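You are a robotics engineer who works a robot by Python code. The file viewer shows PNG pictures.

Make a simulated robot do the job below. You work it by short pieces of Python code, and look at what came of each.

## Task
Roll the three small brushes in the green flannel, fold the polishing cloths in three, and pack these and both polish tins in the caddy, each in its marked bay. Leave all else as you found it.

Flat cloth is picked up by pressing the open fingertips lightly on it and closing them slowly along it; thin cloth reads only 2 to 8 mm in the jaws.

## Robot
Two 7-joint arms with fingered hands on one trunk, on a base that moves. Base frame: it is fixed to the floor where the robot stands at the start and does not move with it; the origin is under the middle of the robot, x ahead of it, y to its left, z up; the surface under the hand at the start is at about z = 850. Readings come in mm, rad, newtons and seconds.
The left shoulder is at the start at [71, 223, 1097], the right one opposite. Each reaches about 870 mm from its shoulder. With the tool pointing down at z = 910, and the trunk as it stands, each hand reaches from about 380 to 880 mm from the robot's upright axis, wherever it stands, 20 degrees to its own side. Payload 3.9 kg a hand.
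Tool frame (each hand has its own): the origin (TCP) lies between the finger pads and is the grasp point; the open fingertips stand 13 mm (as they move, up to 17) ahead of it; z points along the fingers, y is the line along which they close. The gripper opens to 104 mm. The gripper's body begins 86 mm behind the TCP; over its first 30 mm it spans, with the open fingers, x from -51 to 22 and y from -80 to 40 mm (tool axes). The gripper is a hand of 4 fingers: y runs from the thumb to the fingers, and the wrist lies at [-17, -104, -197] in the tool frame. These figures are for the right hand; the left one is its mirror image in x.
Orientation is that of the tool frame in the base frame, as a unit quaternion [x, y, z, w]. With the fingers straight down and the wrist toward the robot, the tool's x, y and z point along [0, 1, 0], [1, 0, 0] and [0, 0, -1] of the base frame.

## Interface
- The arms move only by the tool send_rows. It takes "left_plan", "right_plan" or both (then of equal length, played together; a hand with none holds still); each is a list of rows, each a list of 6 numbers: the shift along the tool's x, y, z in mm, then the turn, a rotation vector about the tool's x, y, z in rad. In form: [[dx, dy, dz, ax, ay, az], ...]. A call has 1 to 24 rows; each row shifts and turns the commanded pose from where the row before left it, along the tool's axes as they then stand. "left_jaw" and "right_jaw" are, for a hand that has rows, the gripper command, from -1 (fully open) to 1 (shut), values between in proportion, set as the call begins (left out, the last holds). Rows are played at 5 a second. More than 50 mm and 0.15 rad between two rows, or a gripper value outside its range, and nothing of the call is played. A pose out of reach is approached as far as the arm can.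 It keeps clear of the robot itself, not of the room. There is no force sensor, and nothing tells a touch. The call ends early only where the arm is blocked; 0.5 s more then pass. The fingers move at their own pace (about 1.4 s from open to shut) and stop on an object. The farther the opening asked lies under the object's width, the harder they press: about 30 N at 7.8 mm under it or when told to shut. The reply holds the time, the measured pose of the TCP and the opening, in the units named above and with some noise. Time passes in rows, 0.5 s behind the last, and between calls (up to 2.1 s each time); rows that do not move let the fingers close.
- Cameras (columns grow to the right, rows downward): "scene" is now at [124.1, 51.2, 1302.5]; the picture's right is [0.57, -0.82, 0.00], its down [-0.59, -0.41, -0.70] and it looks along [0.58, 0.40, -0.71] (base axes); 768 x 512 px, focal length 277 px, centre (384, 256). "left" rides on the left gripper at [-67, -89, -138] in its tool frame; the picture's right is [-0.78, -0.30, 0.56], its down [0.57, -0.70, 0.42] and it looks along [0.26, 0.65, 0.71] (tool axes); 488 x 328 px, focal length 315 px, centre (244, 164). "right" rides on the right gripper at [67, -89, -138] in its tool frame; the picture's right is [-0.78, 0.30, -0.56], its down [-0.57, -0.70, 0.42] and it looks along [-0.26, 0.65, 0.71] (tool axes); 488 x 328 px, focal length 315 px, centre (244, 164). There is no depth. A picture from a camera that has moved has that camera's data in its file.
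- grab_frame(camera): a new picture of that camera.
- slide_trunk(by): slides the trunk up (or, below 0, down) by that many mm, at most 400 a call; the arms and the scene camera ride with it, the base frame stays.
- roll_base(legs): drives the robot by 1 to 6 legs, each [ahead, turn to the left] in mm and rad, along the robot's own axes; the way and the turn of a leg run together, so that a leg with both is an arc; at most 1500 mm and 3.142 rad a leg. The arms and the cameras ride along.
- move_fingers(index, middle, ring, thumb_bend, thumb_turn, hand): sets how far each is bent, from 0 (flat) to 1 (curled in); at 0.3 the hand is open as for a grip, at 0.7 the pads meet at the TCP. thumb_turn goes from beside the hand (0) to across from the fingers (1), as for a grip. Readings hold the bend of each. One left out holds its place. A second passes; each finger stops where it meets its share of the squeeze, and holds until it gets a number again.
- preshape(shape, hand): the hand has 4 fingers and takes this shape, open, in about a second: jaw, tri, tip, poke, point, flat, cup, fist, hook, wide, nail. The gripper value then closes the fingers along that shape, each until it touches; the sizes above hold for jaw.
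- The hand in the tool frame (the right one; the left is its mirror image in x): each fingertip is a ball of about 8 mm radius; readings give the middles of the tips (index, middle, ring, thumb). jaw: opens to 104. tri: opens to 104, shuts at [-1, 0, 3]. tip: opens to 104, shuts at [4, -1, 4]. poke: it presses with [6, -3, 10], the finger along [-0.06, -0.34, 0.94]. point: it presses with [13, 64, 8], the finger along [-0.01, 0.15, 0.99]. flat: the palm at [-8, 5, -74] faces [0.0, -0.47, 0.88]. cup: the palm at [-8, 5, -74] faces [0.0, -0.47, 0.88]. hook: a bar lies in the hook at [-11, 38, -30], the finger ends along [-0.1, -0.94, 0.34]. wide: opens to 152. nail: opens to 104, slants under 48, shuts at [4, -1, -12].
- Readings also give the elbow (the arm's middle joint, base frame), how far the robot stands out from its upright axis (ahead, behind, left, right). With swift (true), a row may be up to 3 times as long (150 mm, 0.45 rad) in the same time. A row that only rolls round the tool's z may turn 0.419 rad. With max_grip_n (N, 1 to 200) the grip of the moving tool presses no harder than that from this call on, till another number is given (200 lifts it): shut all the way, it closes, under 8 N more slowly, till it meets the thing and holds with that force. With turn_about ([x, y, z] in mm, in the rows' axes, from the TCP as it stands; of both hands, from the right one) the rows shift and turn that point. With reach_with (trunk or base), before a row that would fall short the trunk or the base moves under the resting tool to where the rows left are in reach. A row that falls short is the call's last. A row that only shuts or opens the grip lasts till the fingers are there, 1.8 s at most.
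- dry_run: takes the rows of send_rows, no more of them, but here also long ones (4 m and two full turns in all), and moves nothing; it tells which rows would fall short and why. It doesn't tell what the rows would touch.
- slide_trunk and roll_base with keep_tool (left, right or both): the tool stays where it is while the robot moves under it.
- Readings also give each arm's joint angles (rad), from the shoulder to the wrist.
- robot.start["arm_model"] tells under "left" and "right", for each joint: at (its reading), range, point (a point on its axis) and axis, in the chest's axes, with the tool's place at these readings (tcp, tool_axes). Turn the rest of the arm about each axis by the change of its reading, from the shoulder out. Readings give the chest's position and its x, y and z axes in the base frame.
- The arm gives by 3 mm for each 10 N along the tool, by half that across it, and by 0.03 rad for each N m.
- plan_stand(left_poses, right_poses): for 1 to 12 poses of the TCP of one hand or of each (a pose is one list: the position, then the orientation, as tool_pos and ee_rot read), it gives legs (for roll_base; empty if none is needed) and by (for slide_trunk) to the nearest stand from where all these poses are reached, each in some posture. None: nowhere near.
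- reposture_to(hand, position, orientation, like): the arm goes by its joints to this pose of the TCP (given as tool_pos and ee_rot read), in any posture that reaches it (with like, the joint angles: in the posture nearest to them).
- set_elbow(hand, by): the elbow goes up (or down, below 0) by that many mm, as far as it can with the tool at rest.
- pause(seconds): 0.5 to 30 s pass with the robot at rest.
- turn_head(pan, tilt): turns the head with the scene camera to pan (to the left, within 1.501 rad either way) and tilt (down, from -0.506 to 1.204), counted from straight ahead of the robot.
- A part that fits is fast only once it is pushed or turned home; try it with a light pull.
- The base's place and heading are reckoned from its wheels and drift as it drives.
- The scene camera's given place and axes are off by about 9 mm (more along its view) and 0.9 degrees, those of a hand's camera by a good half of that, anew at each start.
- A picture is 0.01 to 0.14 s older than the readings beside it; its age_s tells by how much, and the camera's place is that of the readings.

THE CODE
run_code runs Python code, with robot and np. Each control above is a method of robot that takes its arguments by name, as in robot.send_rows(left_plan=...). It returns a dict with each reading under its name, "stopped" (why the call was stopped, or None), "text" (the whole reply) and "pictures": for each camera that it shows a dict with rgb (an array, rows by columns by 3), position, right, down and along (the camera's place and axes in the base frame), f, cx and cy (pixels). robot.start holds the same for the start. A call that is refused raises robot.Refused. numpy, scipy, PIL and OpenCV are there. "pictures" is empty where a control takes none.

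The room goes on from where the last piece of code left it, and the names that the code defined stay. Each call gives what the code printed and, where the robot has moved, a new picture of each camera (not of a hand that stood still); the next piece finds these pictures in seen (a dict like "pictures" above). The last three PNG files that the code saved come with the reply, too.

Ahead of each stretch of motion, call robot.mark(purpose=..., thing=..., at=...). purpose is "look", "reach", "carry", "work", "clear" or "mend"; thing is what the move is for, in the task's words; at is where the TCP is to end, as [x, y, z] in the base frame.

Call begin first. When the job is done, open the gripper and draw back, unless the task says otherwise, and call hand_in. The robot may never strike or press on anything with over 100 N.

Request:
begin()

```text
The code runs in /workdir/runs/start0.
time_s: 0.0
left_tool_pos: [421.6, 434.7, 1041.2]
left_ee_rot: [0.708, 0.707, 0.0, -0.001]
left_opening: 103.6
left_shape: jaw
left_bend: [0.3, 0.3, 0.3, 0.3, 0.98]
left_fingertips: [[-11.5, 59.4, 3.3], [10.6, 59.6, 4.4], [34.8, 59.3, 0.2], [0.3, -60.2, 0.7]]
left_joint angles: [0.063, 0.988, 0.686, 2.304, 1.203, -1.897, 0.333]
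left_elbow: [108.7, 475.1, 955.9]
right_tool_pos: [496.0, 100.8, 1071.8]
right_ee_rot: [0.707, 0.708, 0.0, -0.001]
right_opening: 103.4
right_shape: jaw
right_bend: [0.3, 0.3, 0.3, 0.3, 0.98]
right_fingertips: [[12.1, 59.3, 3.4], [-11.5, 59.9, 3.2], [-34.5, 59.6, -0.1], [0.0, -59.9, 0.9]]
right_joint angles: [1.847, 0.634, -1.145, 1.592, -1.848, 1.634, -1.817]
right_elbow: [358.2, -254.9, 1227.3]
trunk travel left (down, up): [-550.0, 390.0]
robot x, y, heading: [-0.1, -1.1, -0.0]
stands out: [573.0, 235.0, 549.0, 317.0]
chest position: [0.3, -0.2, 1096.3]
chest axes: [[1.0, 0.0, -0.0002], [0.0, 1.0, -0.0002], [0.0002, 0.0002, 1.0]]
head pan, tilt: [0.606, 0.794]
at 0 s; pictures: scene, right, left
```

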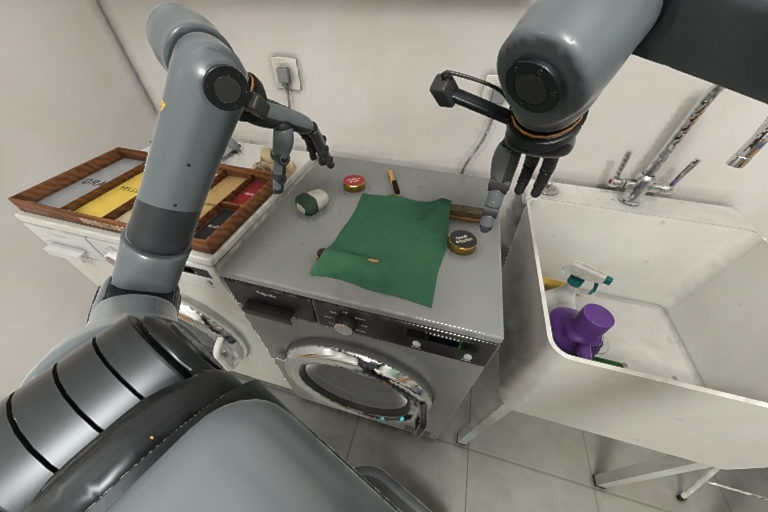

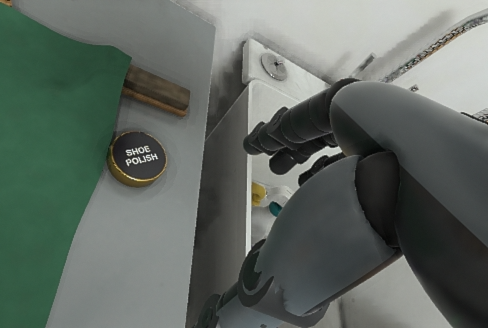

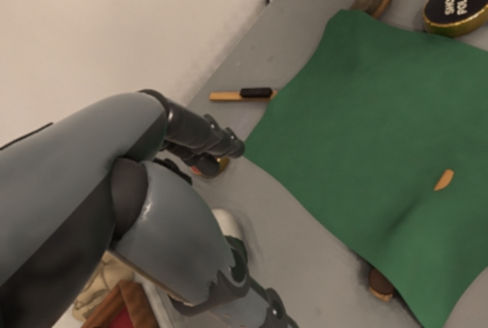

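```python
from PIL import Image
import numpy as np, json
st=robot.start
print(st.keys())
for k,v in st['pictures'].items():
    print(k,{a:(b if a!='rgb' else b.shape) for a,b in v.items()})
def crop(p,box,s,name):
    im=Image.fromarray(p['rgb']).crop(box)
    im=im.resize((int(im.width*s),int(im.height*s)),Image.LANCZOS)
    im.save(name)
crop(st['pictures']['scene'],(270,120,530,330),5,'a.png')
crop(st['pictures']['scene'],(0,120,300,290),4,'b.png')
print(st['arm_model'])
```

```text
dict_keys(['stopped', 'text', 'time_s', 'left_tool_pos', 'left_ee_rot', 'left_opening', 'left_shape', 'left_bend', 'left_fingertips', 'left_joint angles', 'left_elbow', 'right_tool_pos', 'right_ee_rot', 'right_opening', 'right_shape', 'right_bend', 'right_fingertips', 'right_joint angles', 'right_elbow', 'trunk travel left (down, up)', 'robot x, y, heading', 'stands out', 'chest position', 'chest axes', 'head pan, tilt', 'pictures', 'arm_model'])
scene {'position': array([ 124.1,   51.2, 1302.5]), 'right': array([ 0.5689, -0.8224,  0.    ]), 'down': array([-0.587 , -0.4061, -0.7004]), 'along': array([ 0.576 ,  0.3984, -0.7138]), 'f': 276.6, 'cx': 384.0, 'cy': 256.0, 'age_s': 0.041, 'rgb': (512, 768, 3)}
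right {'position': array([ 406.3,  166.4, 1209.4]), 'right': array([ 0.2957, -0.7765,  0.5565]), 'down': array([-0.7007, -0.5721, -0.426 ]), 'along': array([ 0.6493, -0.264 , -0.7133]), 'f': 314.8, 'cx': 244.0, 'cy': 164.0, 'age_s': 0.049, 'rgb': (328, 488, 3)}
left {'position': array([ 333.2,  367.7, 1177.8]), 'right': array([-0.2967, -0.7764, -0.5559]), 'down': array([-0.7012,  0.5723, -0.4251]), 'along': array([ 0.6483,  0.2637, -0.7143]), 'f': 314.8, 'cx': 244.0, 'cy': 164.0, 'age_s': 0.027, 'rgb': (328, 488, 3)}
{'left': {'at': [0.06283, 0.98716, 0.68609, 2.30436, 1.20183, -1.89682, 0.33301], 'range': [[-1.15192, 2.96706], [-0.40143, 2.56563], [-2.56563, 2.56563], [0.03491, 2.51327], [-2.86234, 2.86234], [-2.00713, 2.00713], [-3.00197, 3.00197]], 'point': [[69.8, 153.4, 0.1], [71.1, 222.9, 0.2], [75.3, 295.2, -47.5], [107.4, 474.0, -141.6], [180.4, 465.4, -55.6], [317.4, 451.8, 140.6], [350.6, 451.8, 96.7]], 'axis': [[0.0, -0.9553, -0.2957], [0.998, -0.0186, 0.0602], [-0.0487, -0.8341, 0.5495], [0.6632, -0.4383, -0.6067], [-0.5222, 0.3097, -0.7946], [-0.2609, -0.9451, -0.1969], [-0.602, -0.0001, 0.7985]], 'slides': [False, False, False, False, False, False, False], 'tcp': [421.9, 435.0, -55.9], 'tool_axes': [[0.0, 1.0, 0.0002], [1.0, 0.0, 0.0002], [0.0002, 0.0002, -1.0]]}, 'right': {'at': [1.84586, 0.6339, -1.14494, 1.59139, -1.84761, 1.6331, -1.81654], 'range': [[-1.15192, 2.96706], [-0.40143, 2.56563], [-2.56563, 2.56563], [0.03491, 2.51327], [-2.86234, 2.86234], [-2.00713, 2.00713], [-3.00197, 3.00197]], 'point': [[69.8, -153.7, 0.1], [89.6, -215.5, 25.0], [168.5, -236.1, 54.7], [357.7, -255.5, 130.0], [401.9, -156.3, 161.7], [390.5, 83.0, 171.2], [423.6, 83.0, 127.3]], 'axis': [[0.0, -0.9554, 0.2954], [0.2718, -0.2843, -0.9194], [0.9092, -0.2374, 0.3422], [-0.3779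, -0.1249, 0.9174], [0.1562, 0.9681, 0.1962], [-0.7746, 0.2433, -0.5838], [0.6019, 0.0004, -0.7986]], 'slides': [False, False, False, False, False, False, False], 'tcp': [494.9, 99.9, -25.3], 'tool_axes': [[-0.0003, 1.0, 0.0003], [1.0, 0.0003, 0.0001], [0.0001, 0.0003, -1.0]]}}
at 0 s; pictures: a.png, b.png
```

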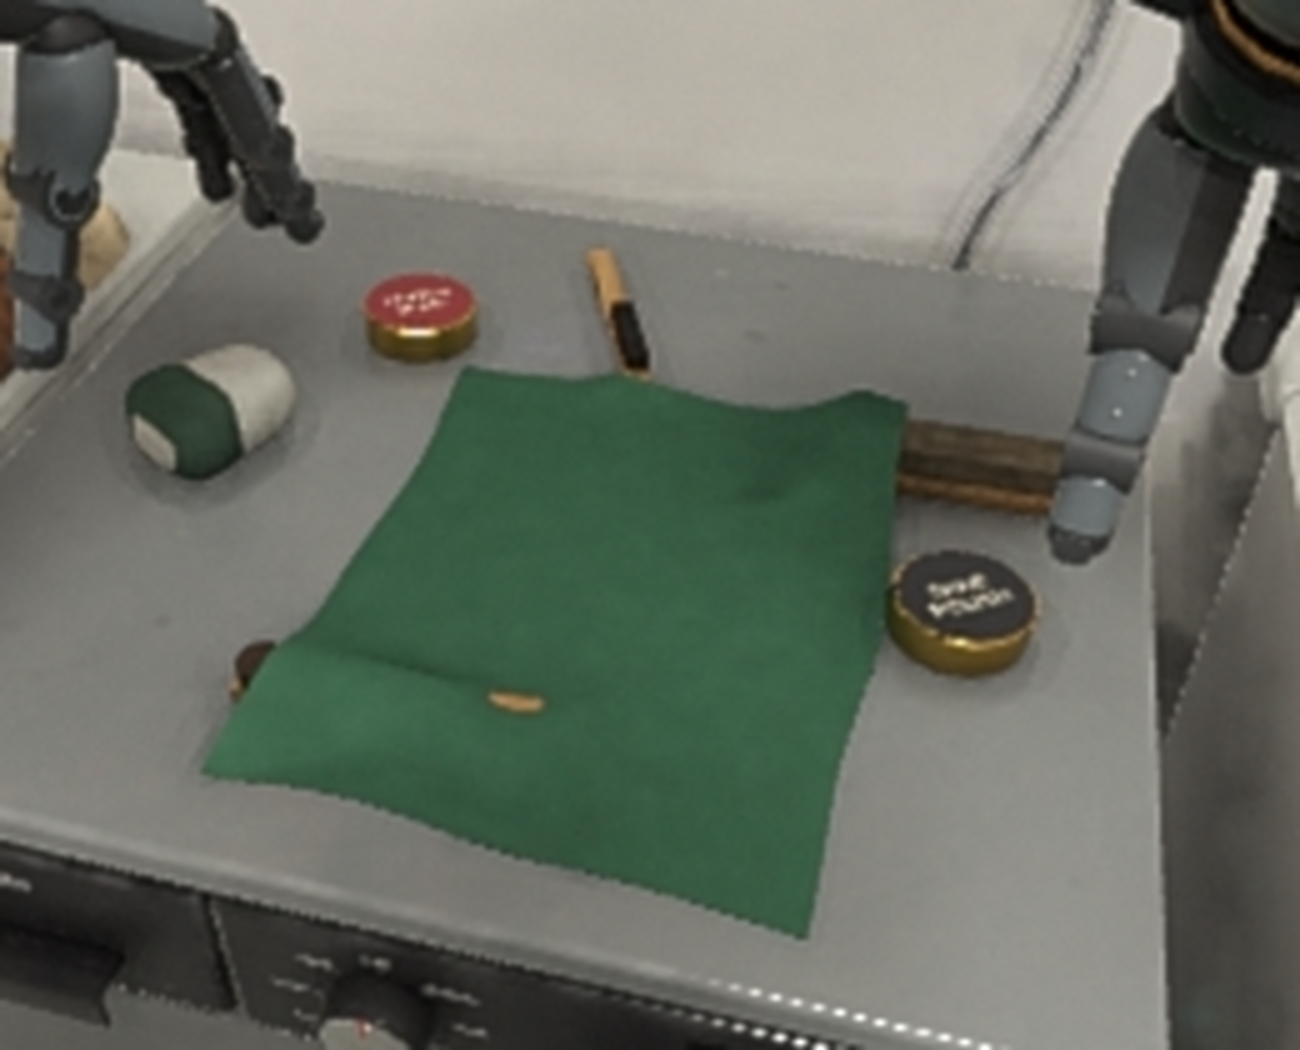

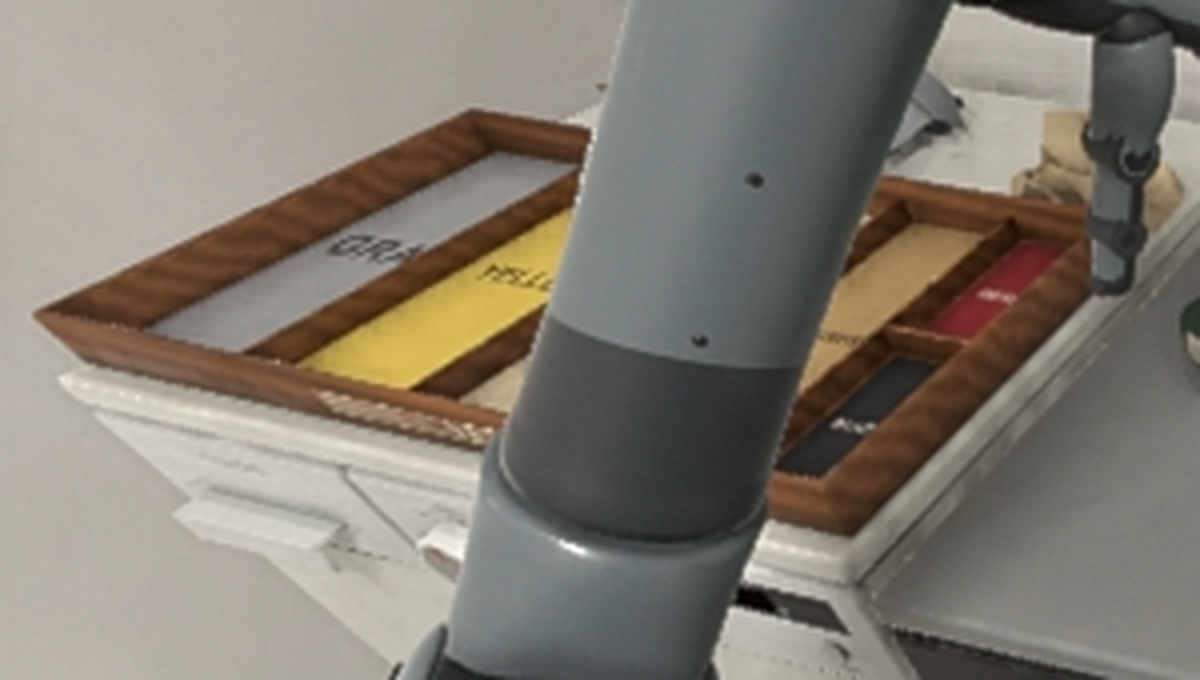

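```python
from scipy.spatial.transform import Rotation as R
def ray(p,u,v):
    d=np.array(p['along'])+np.array(p['right'])*(u-p['cx'])/p['f']+np.array(p['down'])*(v-p['cy'])/p['f']
    return np.array(p['position'],float),d/np.linalg.norm(d)
def onz(p,u,v,z=850):
    o,d=ray(p,u,v); return o+d*(z-o[2])/d[2]
def proj(p,X):
    d=np.array(X,float)-p['position']; z=d@p['along']
    return np.array([p['cx']+p['f']*(d@p['right'])/z,p['cy']+p['f']*(d@p['down'])/z])
def tri(obs):
    A=np.zeros((3,3));b=np.zeros(3)
    for p,u,v in obs:
        o,d=ray(p,u,v);M=np.eye(3)-np.outer(d,d);A+=M;b+=M@o
    X=np.linalg.solve(A,b)
    return X,[np.round(proj(p,X)-[u,v],1) for p,u,v in obs]
import cv2
def ortho(p,x0,x1,y0,y1,z=850,s=2,name=None,grid=50):
    # top view: up = +x, left = +y
    xs=np.arange(x1,x0,-1/s); ys=np.arange(y1,y0,-1/s)
    X,Y=np.meshgrid(xs,ys,indexing='ij')
    D=np.stack([X,Y,np.full_like(X,z)],-1)-p['position']
    zz=D@p['along']; zz=np.where(zz<1,1e-3,zz)
    u=p['cx']+p['f']*(D@p['right'])/zz; v=p['cy']+p['f']*(D@p['down'])/zz
    im=cv2.remap(np.ascontiguousarray(p['rgb']),(u-0.5).astype(np.float32),(v-0.5).astype(np.float32),cv2.INTER_CUBIC)
    im=np.ascontiguousarray(im)
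    if grid:
        ov=im.copy()
        for x in range(int(np.ceil(x0/grid)*grid),int(x1)+1,grid):
            r=int((x1-x)*s); cv2.line(ov,(0,r),(im.shape[1],r),(255,255,0),1); cv2.putText(im,str(x),(2,r-2),0,0.45,(255,0,0),1);cv2.putText(ov,str(x),(2,r-2),0,0.45,(255,0,0),1)
        for y in range(int(np.ceil(y0/grid)*grid),int(y1)+1,grid):
            c=int((y1-y)*s); cv2.line(ov,(c,0),(c,im.shape[0]),(255,255,0),1); cv2.putText(im,str(y),(c+2,12),0,0.45,(255,0,0),1);cv2.putText(ov,str(y),(c+2,12),0,0.45,(255,0,0),1)
        im=cv2.addWeighted(im,0.75,ov,0.25,0)
    if name: Image.fromarray(im).save(name)
    return im
P0=st['pictures']
ortho(P0['scene'],300,1000,-50,1250,s=1.2,name='a.png')
ortho(P0['left'],350,900,50,650,s=1.6,name='b.png')
ortho(P0['right'],350,900,0,600,s=1.6,name='c.png')
```

```text
at 0 s; pictures: a.png, b.png, c.png
```

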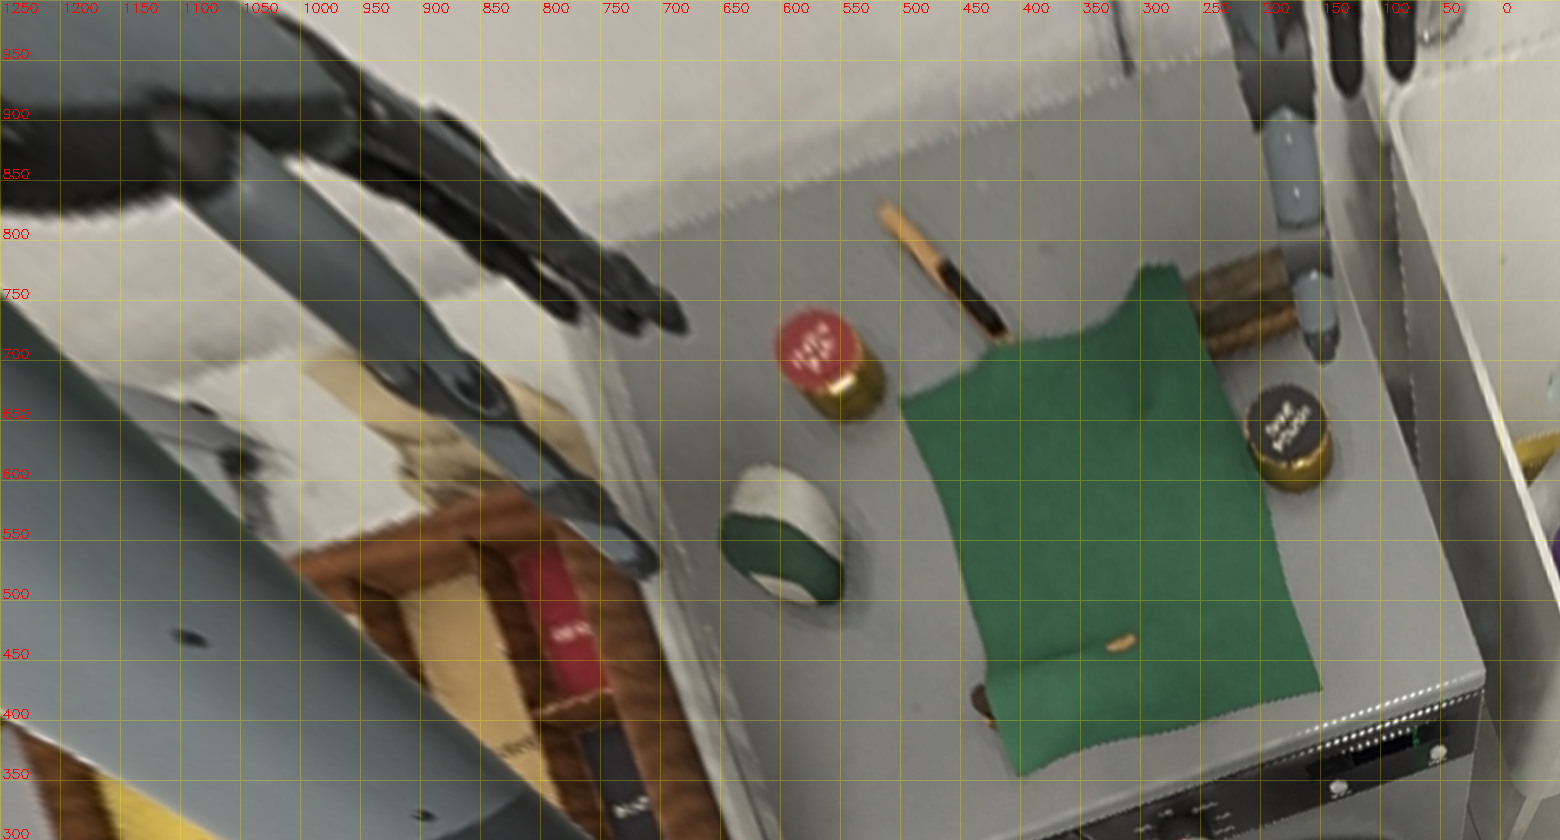

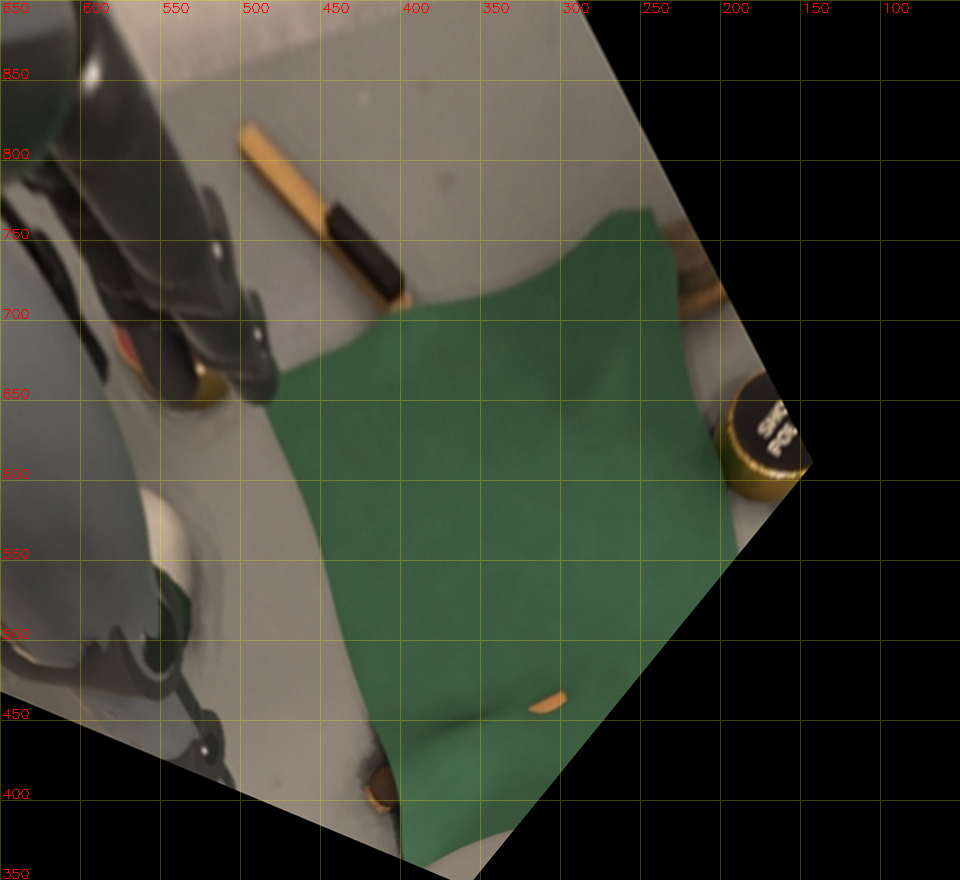

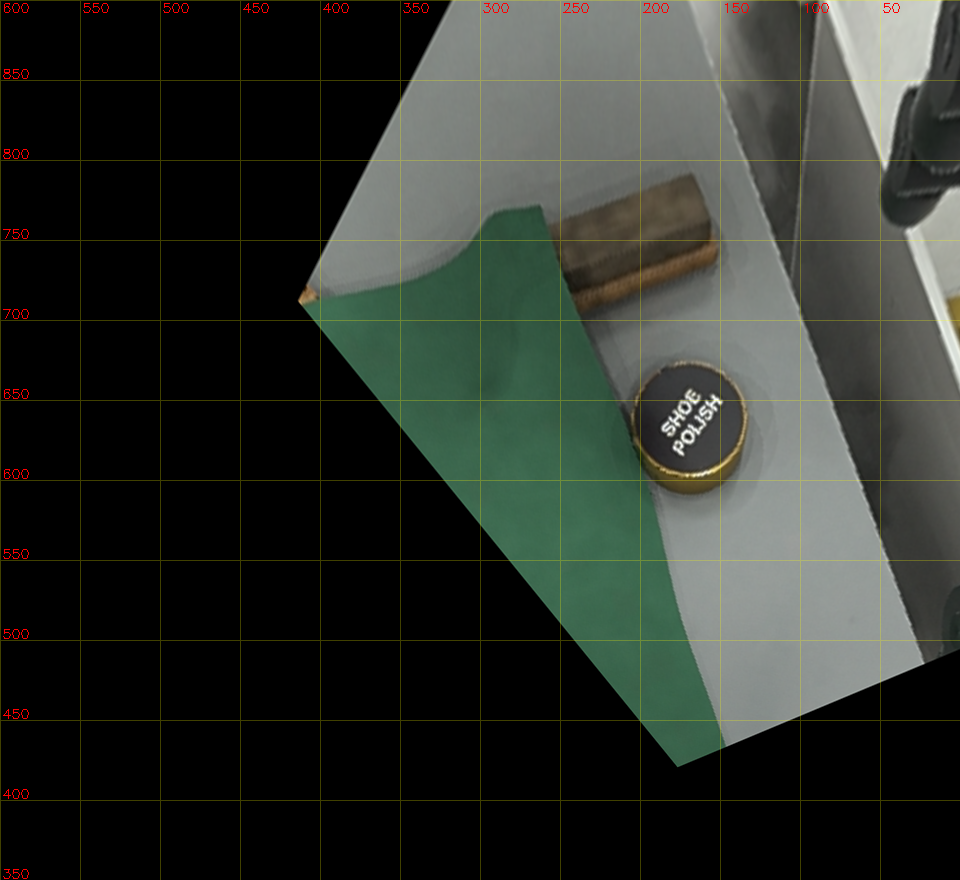

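```python
robot.mark(purpose="look",thing="caddy and polishing cloths",at=[421.6,434.7,1041.2])
r=robot.turn_head(pan=1.15,tilt=0.6)
print(r['text'])
p=r['pictures'].get('scene') or robot.grab_frame(camera='scene')['pictures']['scene']
P1=p
crop(p,(150,100,550,400),3,'a.png')
```

```text
time_s: 1.4
left_tool_pos: [421.5, 434.7, 1041.2]
left_ee_rot: [0.708, 0.707, 0.0, -0.001]
left_opening: 103.6
left_shape: jaw
left_bend: [0.3, 0.3, 0.3, 0.3, 0.98]
left_fingertips: [[-11.5, 59.4, 3.3], [10.6, 59.6, 4.4], [34.8, 59.3, 0.2], [0.3, -60.2, 0.7]]
left_joint angles: [0.063, 0.988, 0.686, 2.304, 1.203, -1.897, 0.333]
left_elbow: [108.7, 475.1, 955.9]
right_tool_pos: [495.9, 100.8, 1071.8]
right_ee_rot: [0.707, 0.708, 0.0, -0.001]
right_opening: 103.4
right_shape: jaw
right_bend: [0.3, 0.3, 0.3, 0.3, 0.98]
right_fingertips: [[12.1, 59.3, 3.4], [-11.5, 59.9, 3.2], [-34.5, 59.6, -0.1], [0.0, -59.9, 0.9]]
right_joint angles: [1.847, 0.634, -1.145, 1.592, -1.848, 1.634, -1.817]
right_elbow: [358.2, -254.9, 1227.3]
trunk travel left (down, up): [-550.0, 390.0]
robot x, y, heading: [-0.1, -1.1, -0.0]
stands out: [573.0, 235.0, 549.0, 317.0]
chest position: [0.3, -0.2, 1096.3]
chest axes: [[1.0, 0.0, -0.0001], [0.0, 1.0, -0.0002], [0.0001, 0.0002, 1.0]]
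head pan, tilt: [1.15, 0.602]
at 1 s; pictures: scene, a.png
```

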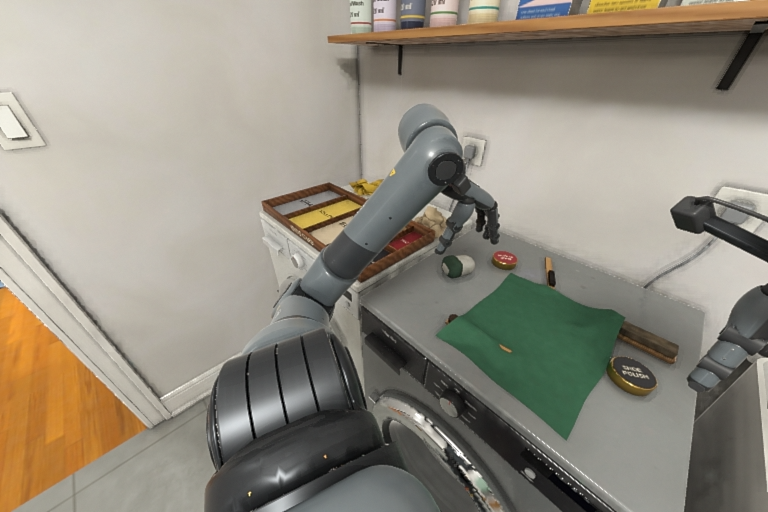

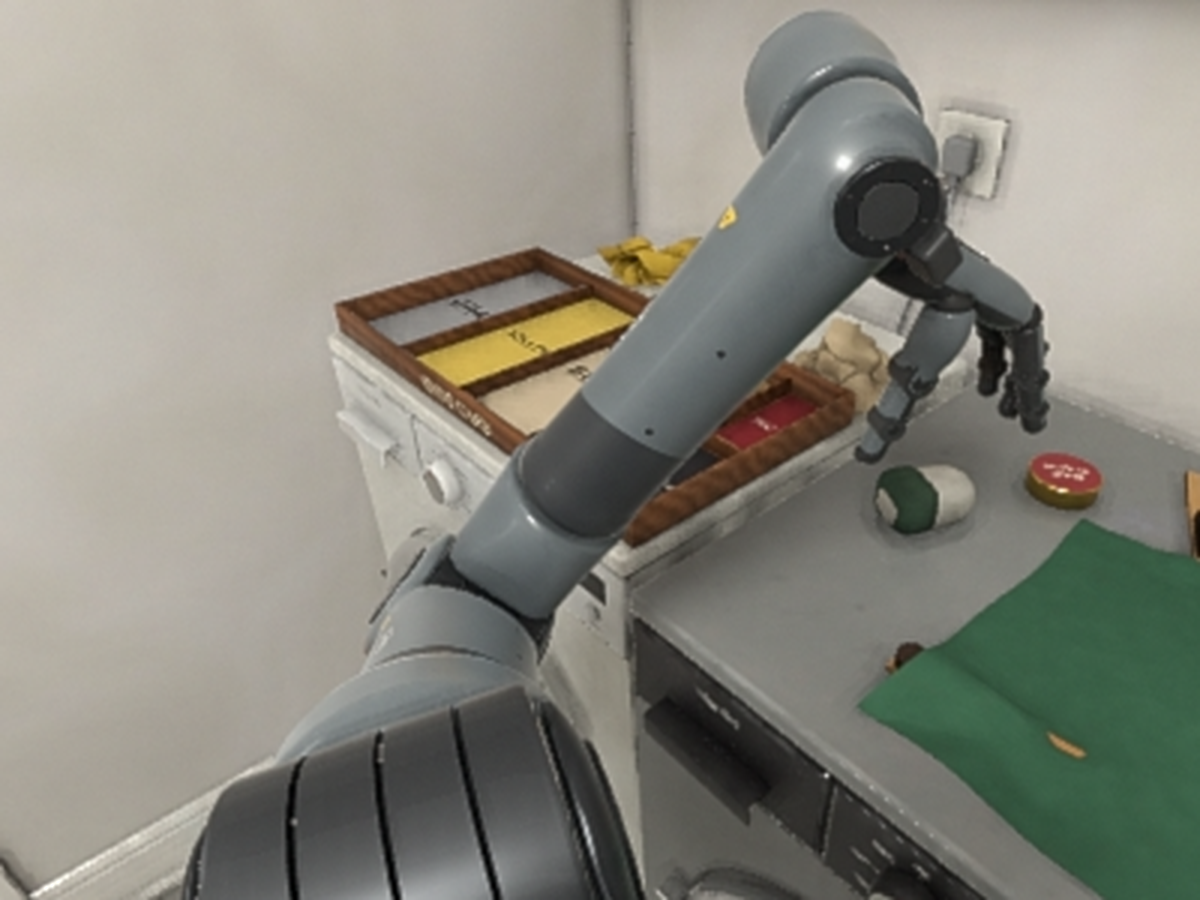

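```python
def zoom(p,box,s,name,grid=10):
    im=Image.fromarray(p['rgb']).crop(box)
    im=np.array(im.resize((int(im.width*s),int(im.height*s)),Image.BICUBIC))
    if grid:
        for u in range(int(np.ceil(box[0]/grid)*grid),box[2],grid):
            c=int((u-box[0])*s); cv2.line(im,(c,0),(c,6),(255,0,0),1)
            if u%(2*grid)==0: cv2.putText(im,str(u),(c-12,18),0,0.4,(255,0,0),1)
            for v in range(int(np.ceil(box[1]/grid)*grid),box[3],grid):
                if u%(2*grid)==0 and v%(2*grid)==0:
                    im[int((v-box[1])*s):int((v-box[1])*s)+2,c:c+2]=(255,255,0)
        for v in range(int(np.ceil(box[1]/grid)*grid),box[3],grid):
            c=int((v-box[1])*s); cv2.line(im,(0,c),(6,c),(255,0,0),1)
            if v%(2*grid)==0: cv2.putText(im,str(v),(8,c+4),0,0.4,(255,0,0),1)
    if name: Image.fromarray(im).save(name)
    return im
zoom(P1,(420,230,720,450),5,'a.png')
zoom(P0['left'],(180,0,488,328),4,'b.png')
zoom(P0['right'],(0,0,240,328),4,'c.png')
```

```text
at 1 s; pictures: a.png, b.png, c.png
```

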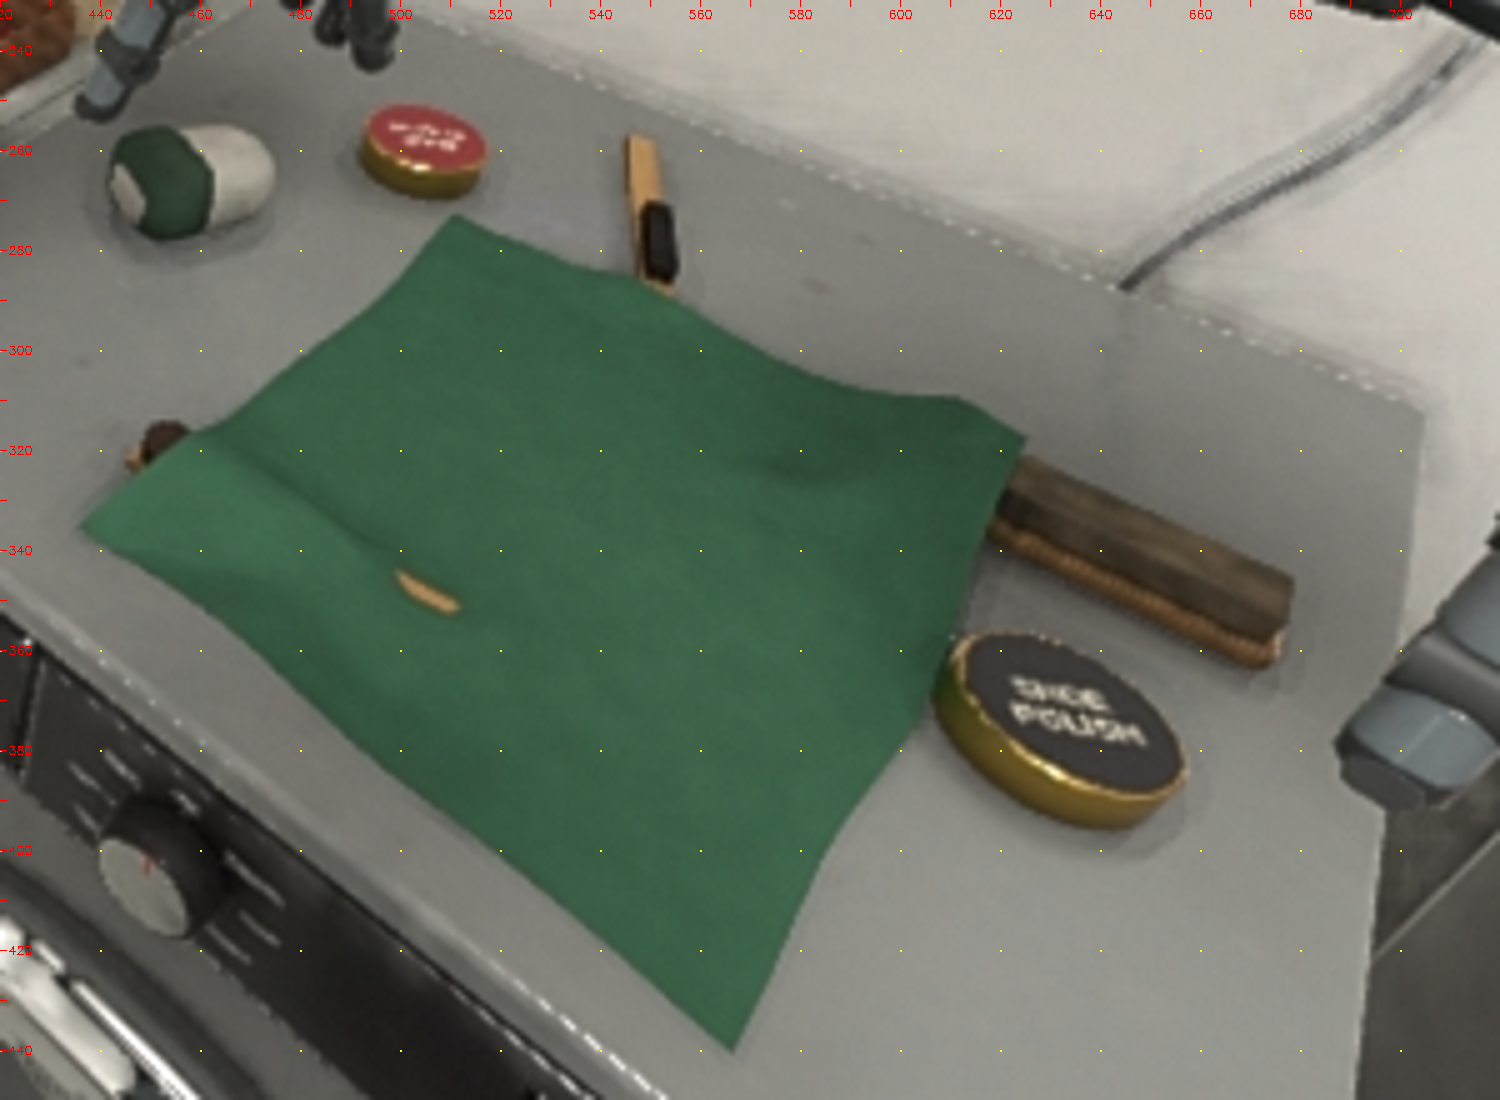

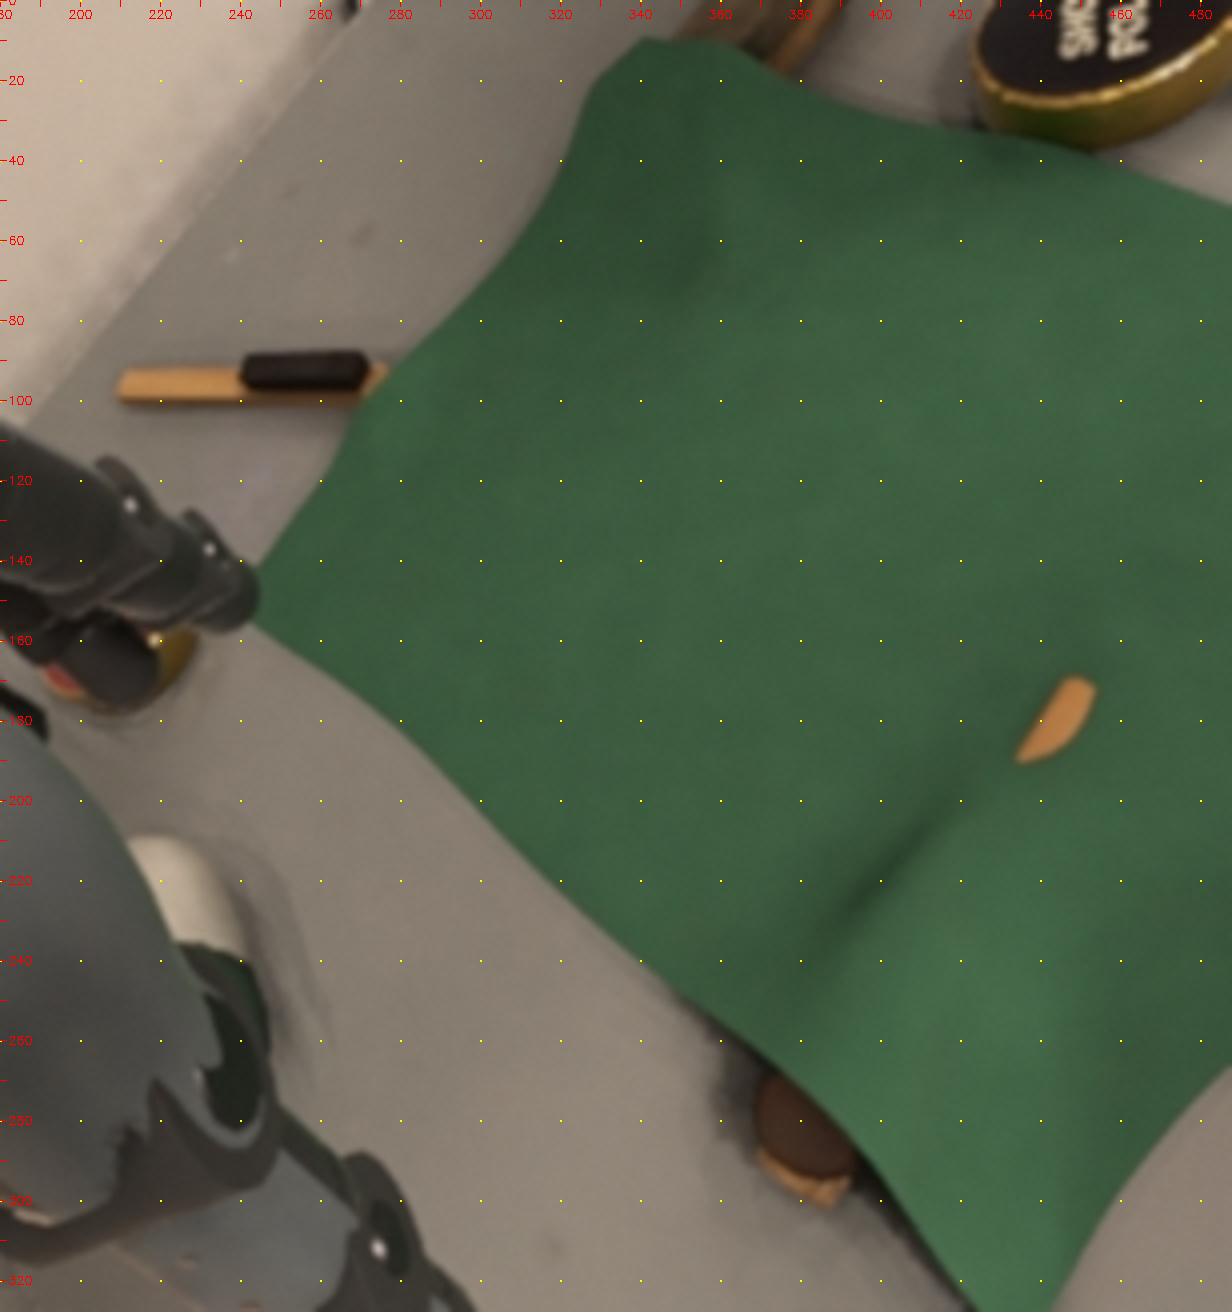

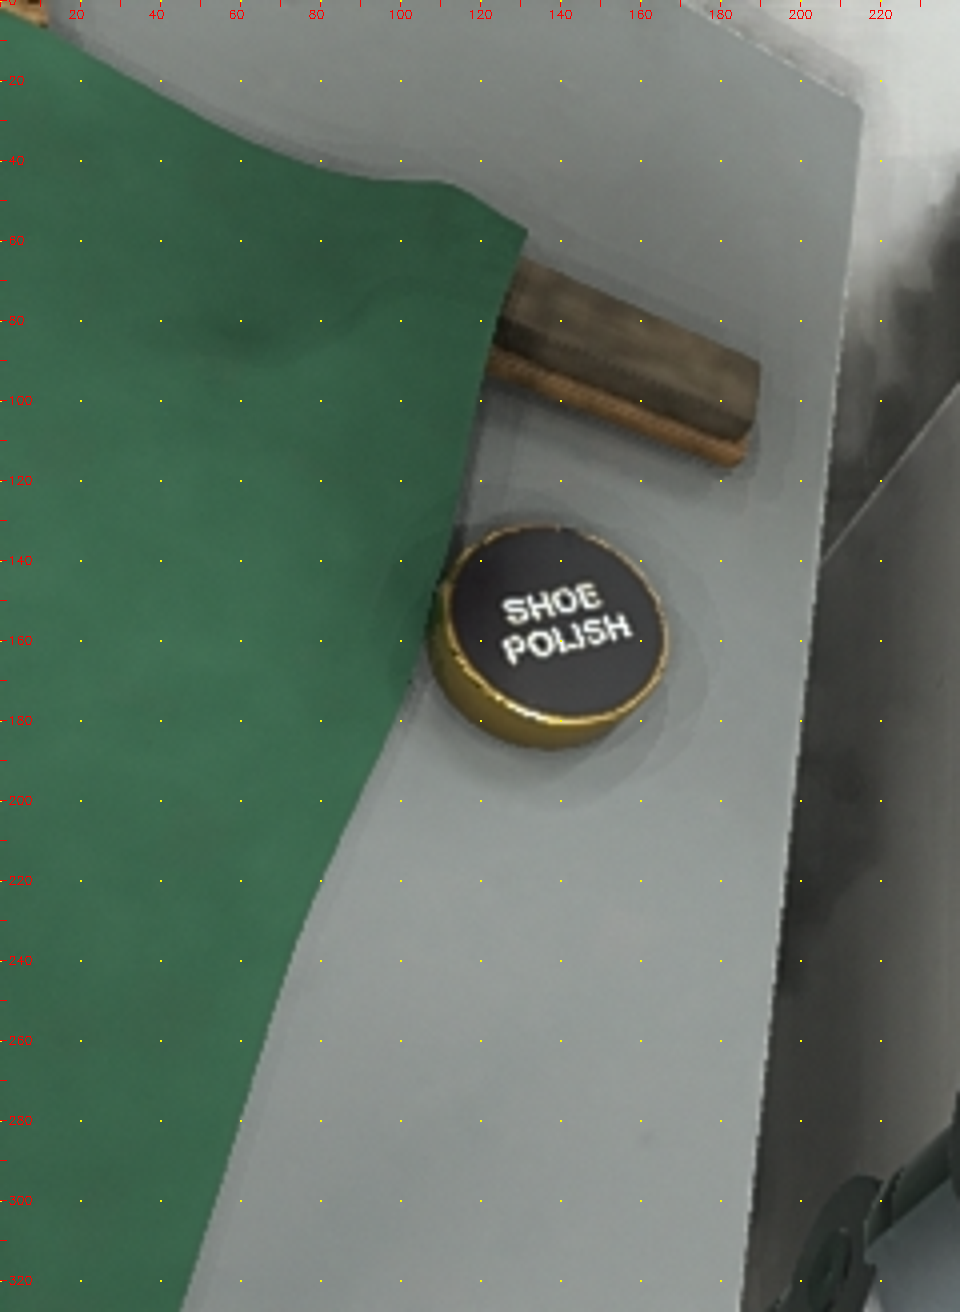

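```python
from scipy.optimize import least_squares
CAL={'scene':np.zeros(6),'left':np.zeros(6),'right':np.zeros(6)}
def fix(p,cam,d=None):
    d=CAL[cam] if d is None else d
    M=np.stack([p['right'],p['down'],p['along']],1)
    U,_,Vt=np.linalg.svd(M);M=U@Vt
    M2=M@R.from_rotvec(d[3:]).as_matrix()
    q=dict(p);q['position']=np.array(p['position'])+M@d[:3];q['right'],q['down'],q['along']=M2.T
    return q
def tipw(r,h,i):
    return np.array(r[h+'_tool_pos'])+R.from_quat(r[h+'_ee_rot']).apply(r[h+'_fingertips'][i])
OBS=[] # (pic,cam,id or xyz,u,v,sigma)
def add(p,cam,d,s=0.7):
    for k,(u,v) in d.items(): OBS.append((p,cam,k,u,v,s))
add(P1,'scene',dict(FL=(436,335.4),FR=(566.6,440.4),BL=(511.4,272.6),BR=(625.4,317.4),poke=(499.2,344.2),btin=(633.6,373),welt=(548,257.4),zWBR=(705,312.4),zs1=(583,287),zw=(577.4,270.6),zs2=(436.6,302.2),buff=(678.8,345.4)))
add(P0['scene'],'scene',dict(FL=(310.6,274.2),FR=(431.6,307.8),BL=(363,193.2),BR=(451.6,200.6),poke=(367.6,259),btin=(462.8,239.2),welt=(389.6,170),zs1=(420.6,186.8),zw=(414.2,174.4),zs2=(302.6,244.2)))
add(P0['left'],'left',dict(BR=(341.2,9.5),poke=(434.2,190.2),welt=(210.2,95.8),zs1=(270.5,59),zw=(238.2,64),zs2=(318.2,311.2)))
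add(P0['right'],'right',dict(BR=(132,57.5),btin=(139,155.8),zWBR=(215.8,27),buff=(190,90.5)))
for p,cam,h,i,u,v in [(P1,'scene','left',3,438.4,251.4),(P1,'scene','left',0,494.6,240.6),(P0['scene'],'scene','left',3,278.4,189),(P0['scene'],'scene','left',0,330.6,164.4),(P0['scene'],'scene','right',3,486,227),(P0['left'],'left','left',0,235.5,148.8)]:
    X=tipw(st,h,i); print(h,i,X.round(),proj(p,X).round(1),u,v)
    OBS.append((p,cam,X,u,v,1.5))
def ba(ztop=None,verbose=True):
    ids=sorted({o[2] for o in OBS if isinstance(o[2],str)})
    x0=[np.concatenate([CAL[c] for c in ('scene','left','right')]),[850.]]
    for k in ids:
        o=[o for o in OBS if isinstance(o[2],str) and o[2]==k][0]; x0.append(onz(o[0],o[3],o[4],855))
    x0=np.concatenate(x0); ci={'scene':0,'left':6,'right':12}
    def f(x,det=False):
        res=[];cache={}
        for p,cam,k,u,v,s in OBS:
            if id(p) not in cache: cache[id(p)]=fix(p,cam,x[ci[cam]:ci[cam]+6])
            X=x[19+3*ids.index(k):22+3*ids.index(k)] if isinstance(k,str) else k
            e=(proj(cache[id(p)],X)-[u,v]); res+=list(e/s)
            if det and np.abs(e).max()>2*s: print('res',cam,k,e.round(1))
        res+=list(x[0:6]/np.array([5,5,7,.009,.009,.009]))
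        res+=list(x[6:12]/np.array([3,3,4,.0055,.0055,.0055]));res+=list(x[12:18]/np.array([3,3,4,.0055,.0055,.0055]))
        res.append((x[18]-850)/5 if ztop is None else (x[18]-ztop)/0.5)
        for i,k in enumerate(ids):
            if k[0]=='z': res.append((x[21+3*i]-x[18])/0.5)
        return np.array(res)
    s=least_squares(f,x0,loss='soft_l1',x_scale='jac'); x=s.x; f(x,True)
    for c in ci: CAL[c]=x[ci[c]:ci[c]+6].copy(); print(c,CAL[c][:3].round(1),np.degrees(CAL[c][3:]).round(2))
    print('ztop',x[18])
    PT={k:x[19+3*i:22+3*i] for i,k in enumerate(ids)}
    if verbose:
        for k in PT: print(k,PT[k].round(1))
    return PT
PT=ba()
zoom(P0['right'],(220,60,400,220),6,'a.png')
```

```text
left 3 [ 361.  435. 1041.] [442.  250.6] 438.4 251.4
left 0 [ 481.  423. 1038.] [496.7 241.1] 494.6 240.6
left 3 [ 361.  435. 1041.] [279.1 191.1] 278.4 189
left 0 [ 481.  423. 1038.] [331.6 166.7] 330.6 164.4
right 3 [ 436.  101. 1071.] [487.7 224.8] 486 227
left 0 [ 481.  423. 1038.] [230.5 145.5] 235.5 148.8
scene [-2.1 -1.3 -1. ] [-0.29  0.65 -0.49]
left [-2.7 -1.8 -5.3] [-0.1  -0.14 -0.25]
right [1.3 1.1 1.5] [-0.2   0.02 -0.08]
ztop 849.4132615431021
BL [664.5 492.7 851.6]
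BR [742.8 252.3 876.8]
FL [353.4 394.  851.8]
FR [433.2 144.6 842.6]
btin [620.3 166.8 873.7]
buff [757.3 164.6 880.5]
poke [456.6 320.  855.9]
welt [812.7 498.7 858.6]
zWBR [978.9 196.6 849.4]
zs1 [795.7 373.6 849.4]
zs2 [411.7 479.1 849.4]
zw [847.9 426.6 849.4]
at 1 s; pictures: a.png
```

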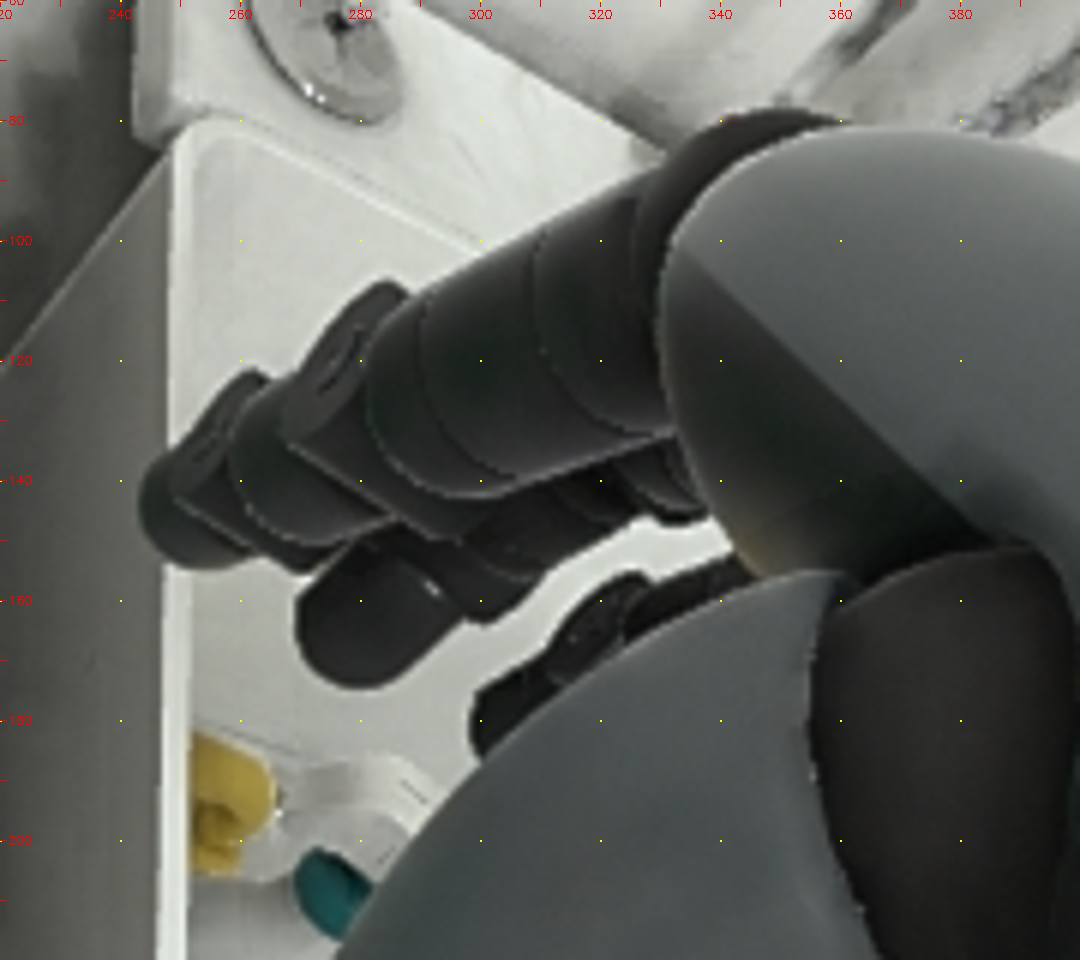

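```python
for i,(u,v) in [(0,(253.5,144.5)),(1,(280,164))]:
    X=tipw(st,'right',i); print(proj(P0['right'],X)); OBS.append((P0['right'],'right',X,u,v,1.5))
PT=ba(verbose=False)
S0=fix(P0['scene'],'scene');S1=fix(P1,'scene');R0=fix(P0['right'],'right');L0=fix(P0['left'],'left')
a=onz(R0,215.8,27);b=onz(R0,185.5,327)
print('right edge',a,b,np.arctan2(*(a-b)[1::-1]))
a2=onz(S1,705,312.4);b2=onz(S1,510,238); print('back edge',a2,b2,np.arctan2(*(b2-a2)[1::-1])-np.pi/2)
TH=0.30
def toW(X): 
    X=np.array(X,float);c,s=np.cos(TH),np.sin(TH);return np.array([c*X[0]+s*X[1],-s*X[0]+c*X[1],*X[2:]])
for n,(u,v) in dict(wFL=(361.3,299),cadFLtop=(262,200.7),cadBLtop=(330,183),cadFRbot=(361,282)).items():
    print(n,[toW(onz(S1,u,v,z)).round() for z in (850,870,900)])
print('floor wall',toW(onz(S1,170,418,0)).round(),toW(onz(S1,208,396,0)).round())
for z in (1400,1450,1500,1550): print('shelf',z,toW(onz(S1,328,42,z)).round(),toW(onz(S1,760,15,z)).round())
print('shelf rays',toW(ray(S1,328,42)[1]),toW(ray(S1,760,12)[1]),toW(ray(S1,400,74)[1]),toW(ray(S1,722,90)[1]),toW(ray(S1,360,100)[1]),toW(S1['position']))
for k in PT: print(k,toW(PT[k]).round())
```

```text
[254.45555355 143.54798944]
[281.01096729 162.91507701]
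scene [-1.7 -1.  -1. ] [-0.23  0.62 -0.52]
left [-2.5 -1.8 -5.1] [-0.1  -0.25 -0.31]
right [ 0.7 -1.4  2.9] [-0.25  0.05 -0.18]
ztop 849.5111656853398
right edge [979.88503423 197.76572848 850.        ] [487.94659079  20.57455838 850.        ] 0.3457235234923722
back edge [976.80136646 196.74476396 850.        ] [806.09192755 639.48468155 850.        ] 0.36800950907325003
wFL [array([403., 464., 850.]), array([391., 447., 870.]), array([372., 422., 900.])]
cadFLtop [array([ 449., 1196.,  850.]), array([ 434., 1148.,  870.]), array([ 413., 1076.,  900.])]
cadBLtop [array([ 778., 1196.,  850.]), array([ 749., 1148.,  870.]), array([ 707., 1075.,  900.])]
cadFRbot [array([442., 516., 850.]), array([428., 497., 870.]), array([407., 468., 900.])]
floor wall [-194. 1143.    0.] [ -39. 1141.    0.]
shelf 1400 [ 952. 1389. 1400.] [1005.  103. 1400.]
shelf 1450 [1492. 2241. 1450.] [1579.  129. 1450.]
shelf 1500 [2032. 3094. 1500.] [2153.  156. 1500.]
shelf 1550 [2571. 3946. 1550.] [2726.  183. 1550.]
shelf rays [0.53414831 0.84394061 0.04949579] [0.99462561 0.04902287 0.09119566] [ 0.69778432  0.71592221 -0.02350371] [ 0.99869835  0.03664067 -0.03548325] [ 0.60211163  0.7929469  -0.09325659] [ 111.73273101   60.59835852 1322.10270261]
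BL [783. 275. 851.]
BR [785.  22. 877.]
FL [455. 273. 851.]
FR [459.  10. 840.]
btin [646. -24. 871.]
buff [776. -67. 878.]
poke [531. 171. 856.]
welt [925. 237. 859.]
zWBR [ 994. -101.  849.]
zs1 [872. 122. 850.]
zs2 [535. 336. 849.]
zw [937. 158. 850.]
at 1 s; pictures: none, as the robot has not moved
```

```python
TH=0.352; T0=np.zeros(3)   # base = Rz(TH) W + T0
def RW(): return R.from_rotvec([0,0,TH])
def toW(X): return RW().inv().apply(np.array(X,float)-T0)
def toB(X): return RW().apply(np.array(X,float))+T0
def cam(p,name):
    q=fix(p,name);q['position']=toW(q['position'])
    for k in ('right','down','along'): q[k]=RW().inv().apply(q[k])
    return q
W0=cam(P0['scene'],'scene');W1=cam(P1,'scene')
ortho(W1,350,1100,-250,1200,s=1.1,name='a.png')
ortho(W0,400,1050,-200,500,s=1.6,name='b.png')
print('floor wall',onz(W1,170,418,0).round(),onz(W1,208,396,0).round())
for k in PT: print(k,toW(PT[k]).round())
def onx(p,u,v,x):
    o,d=ray(p,u,v); return o+d*(x-o[0])/d[0]
def ony(p,u,v,y):
    o,d=ray(p,u,v); return o+d*(y-o[1])/d[1]
print('corner',ony(W1,360,100,1150))
for x in (800,850,900): print(onx(W1,328,42,x).round(),onx(W1,760,12,x).round())
print(onx(W1,400,74,1040),onx(W1,722,90,1040),onx(W1,400,46,1040))
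```

```text
floor wall [-135. 1151.    0.] [  20. 1141.    0.]
BL [796. 234. 851.]
BR [786. -19. 877.]
FL [469. 249. 851.]
FR [459. -14. 840.]
btin [643. -58. 871.]
buff [ 772. -107.  878.]
poke [540. 143. 856.]
welt [936. 189. 859.]
zWBR [ 988. -152.  849.]
zs1 [877.  77. 850.]
zs2 [552. 308. 849.]
zw [944. 109. 850.]
corner [1039.99720323 1150.         1187.80625137]
[ 800. 1022. 1381.] [ 800.   53. 1385.]
[ 850. 1093. 1385.] [ 850.   53. 1389.]
[ 900. 1163. 1389.] [ 900.   53. 1394.]
[1040.          910.18874932 1292.47641621] [1040.           40.52531352 1289.24661811] [1040.          915.57344514 1377.47732447]
at 1 s; pictures: a.png, b.png
```

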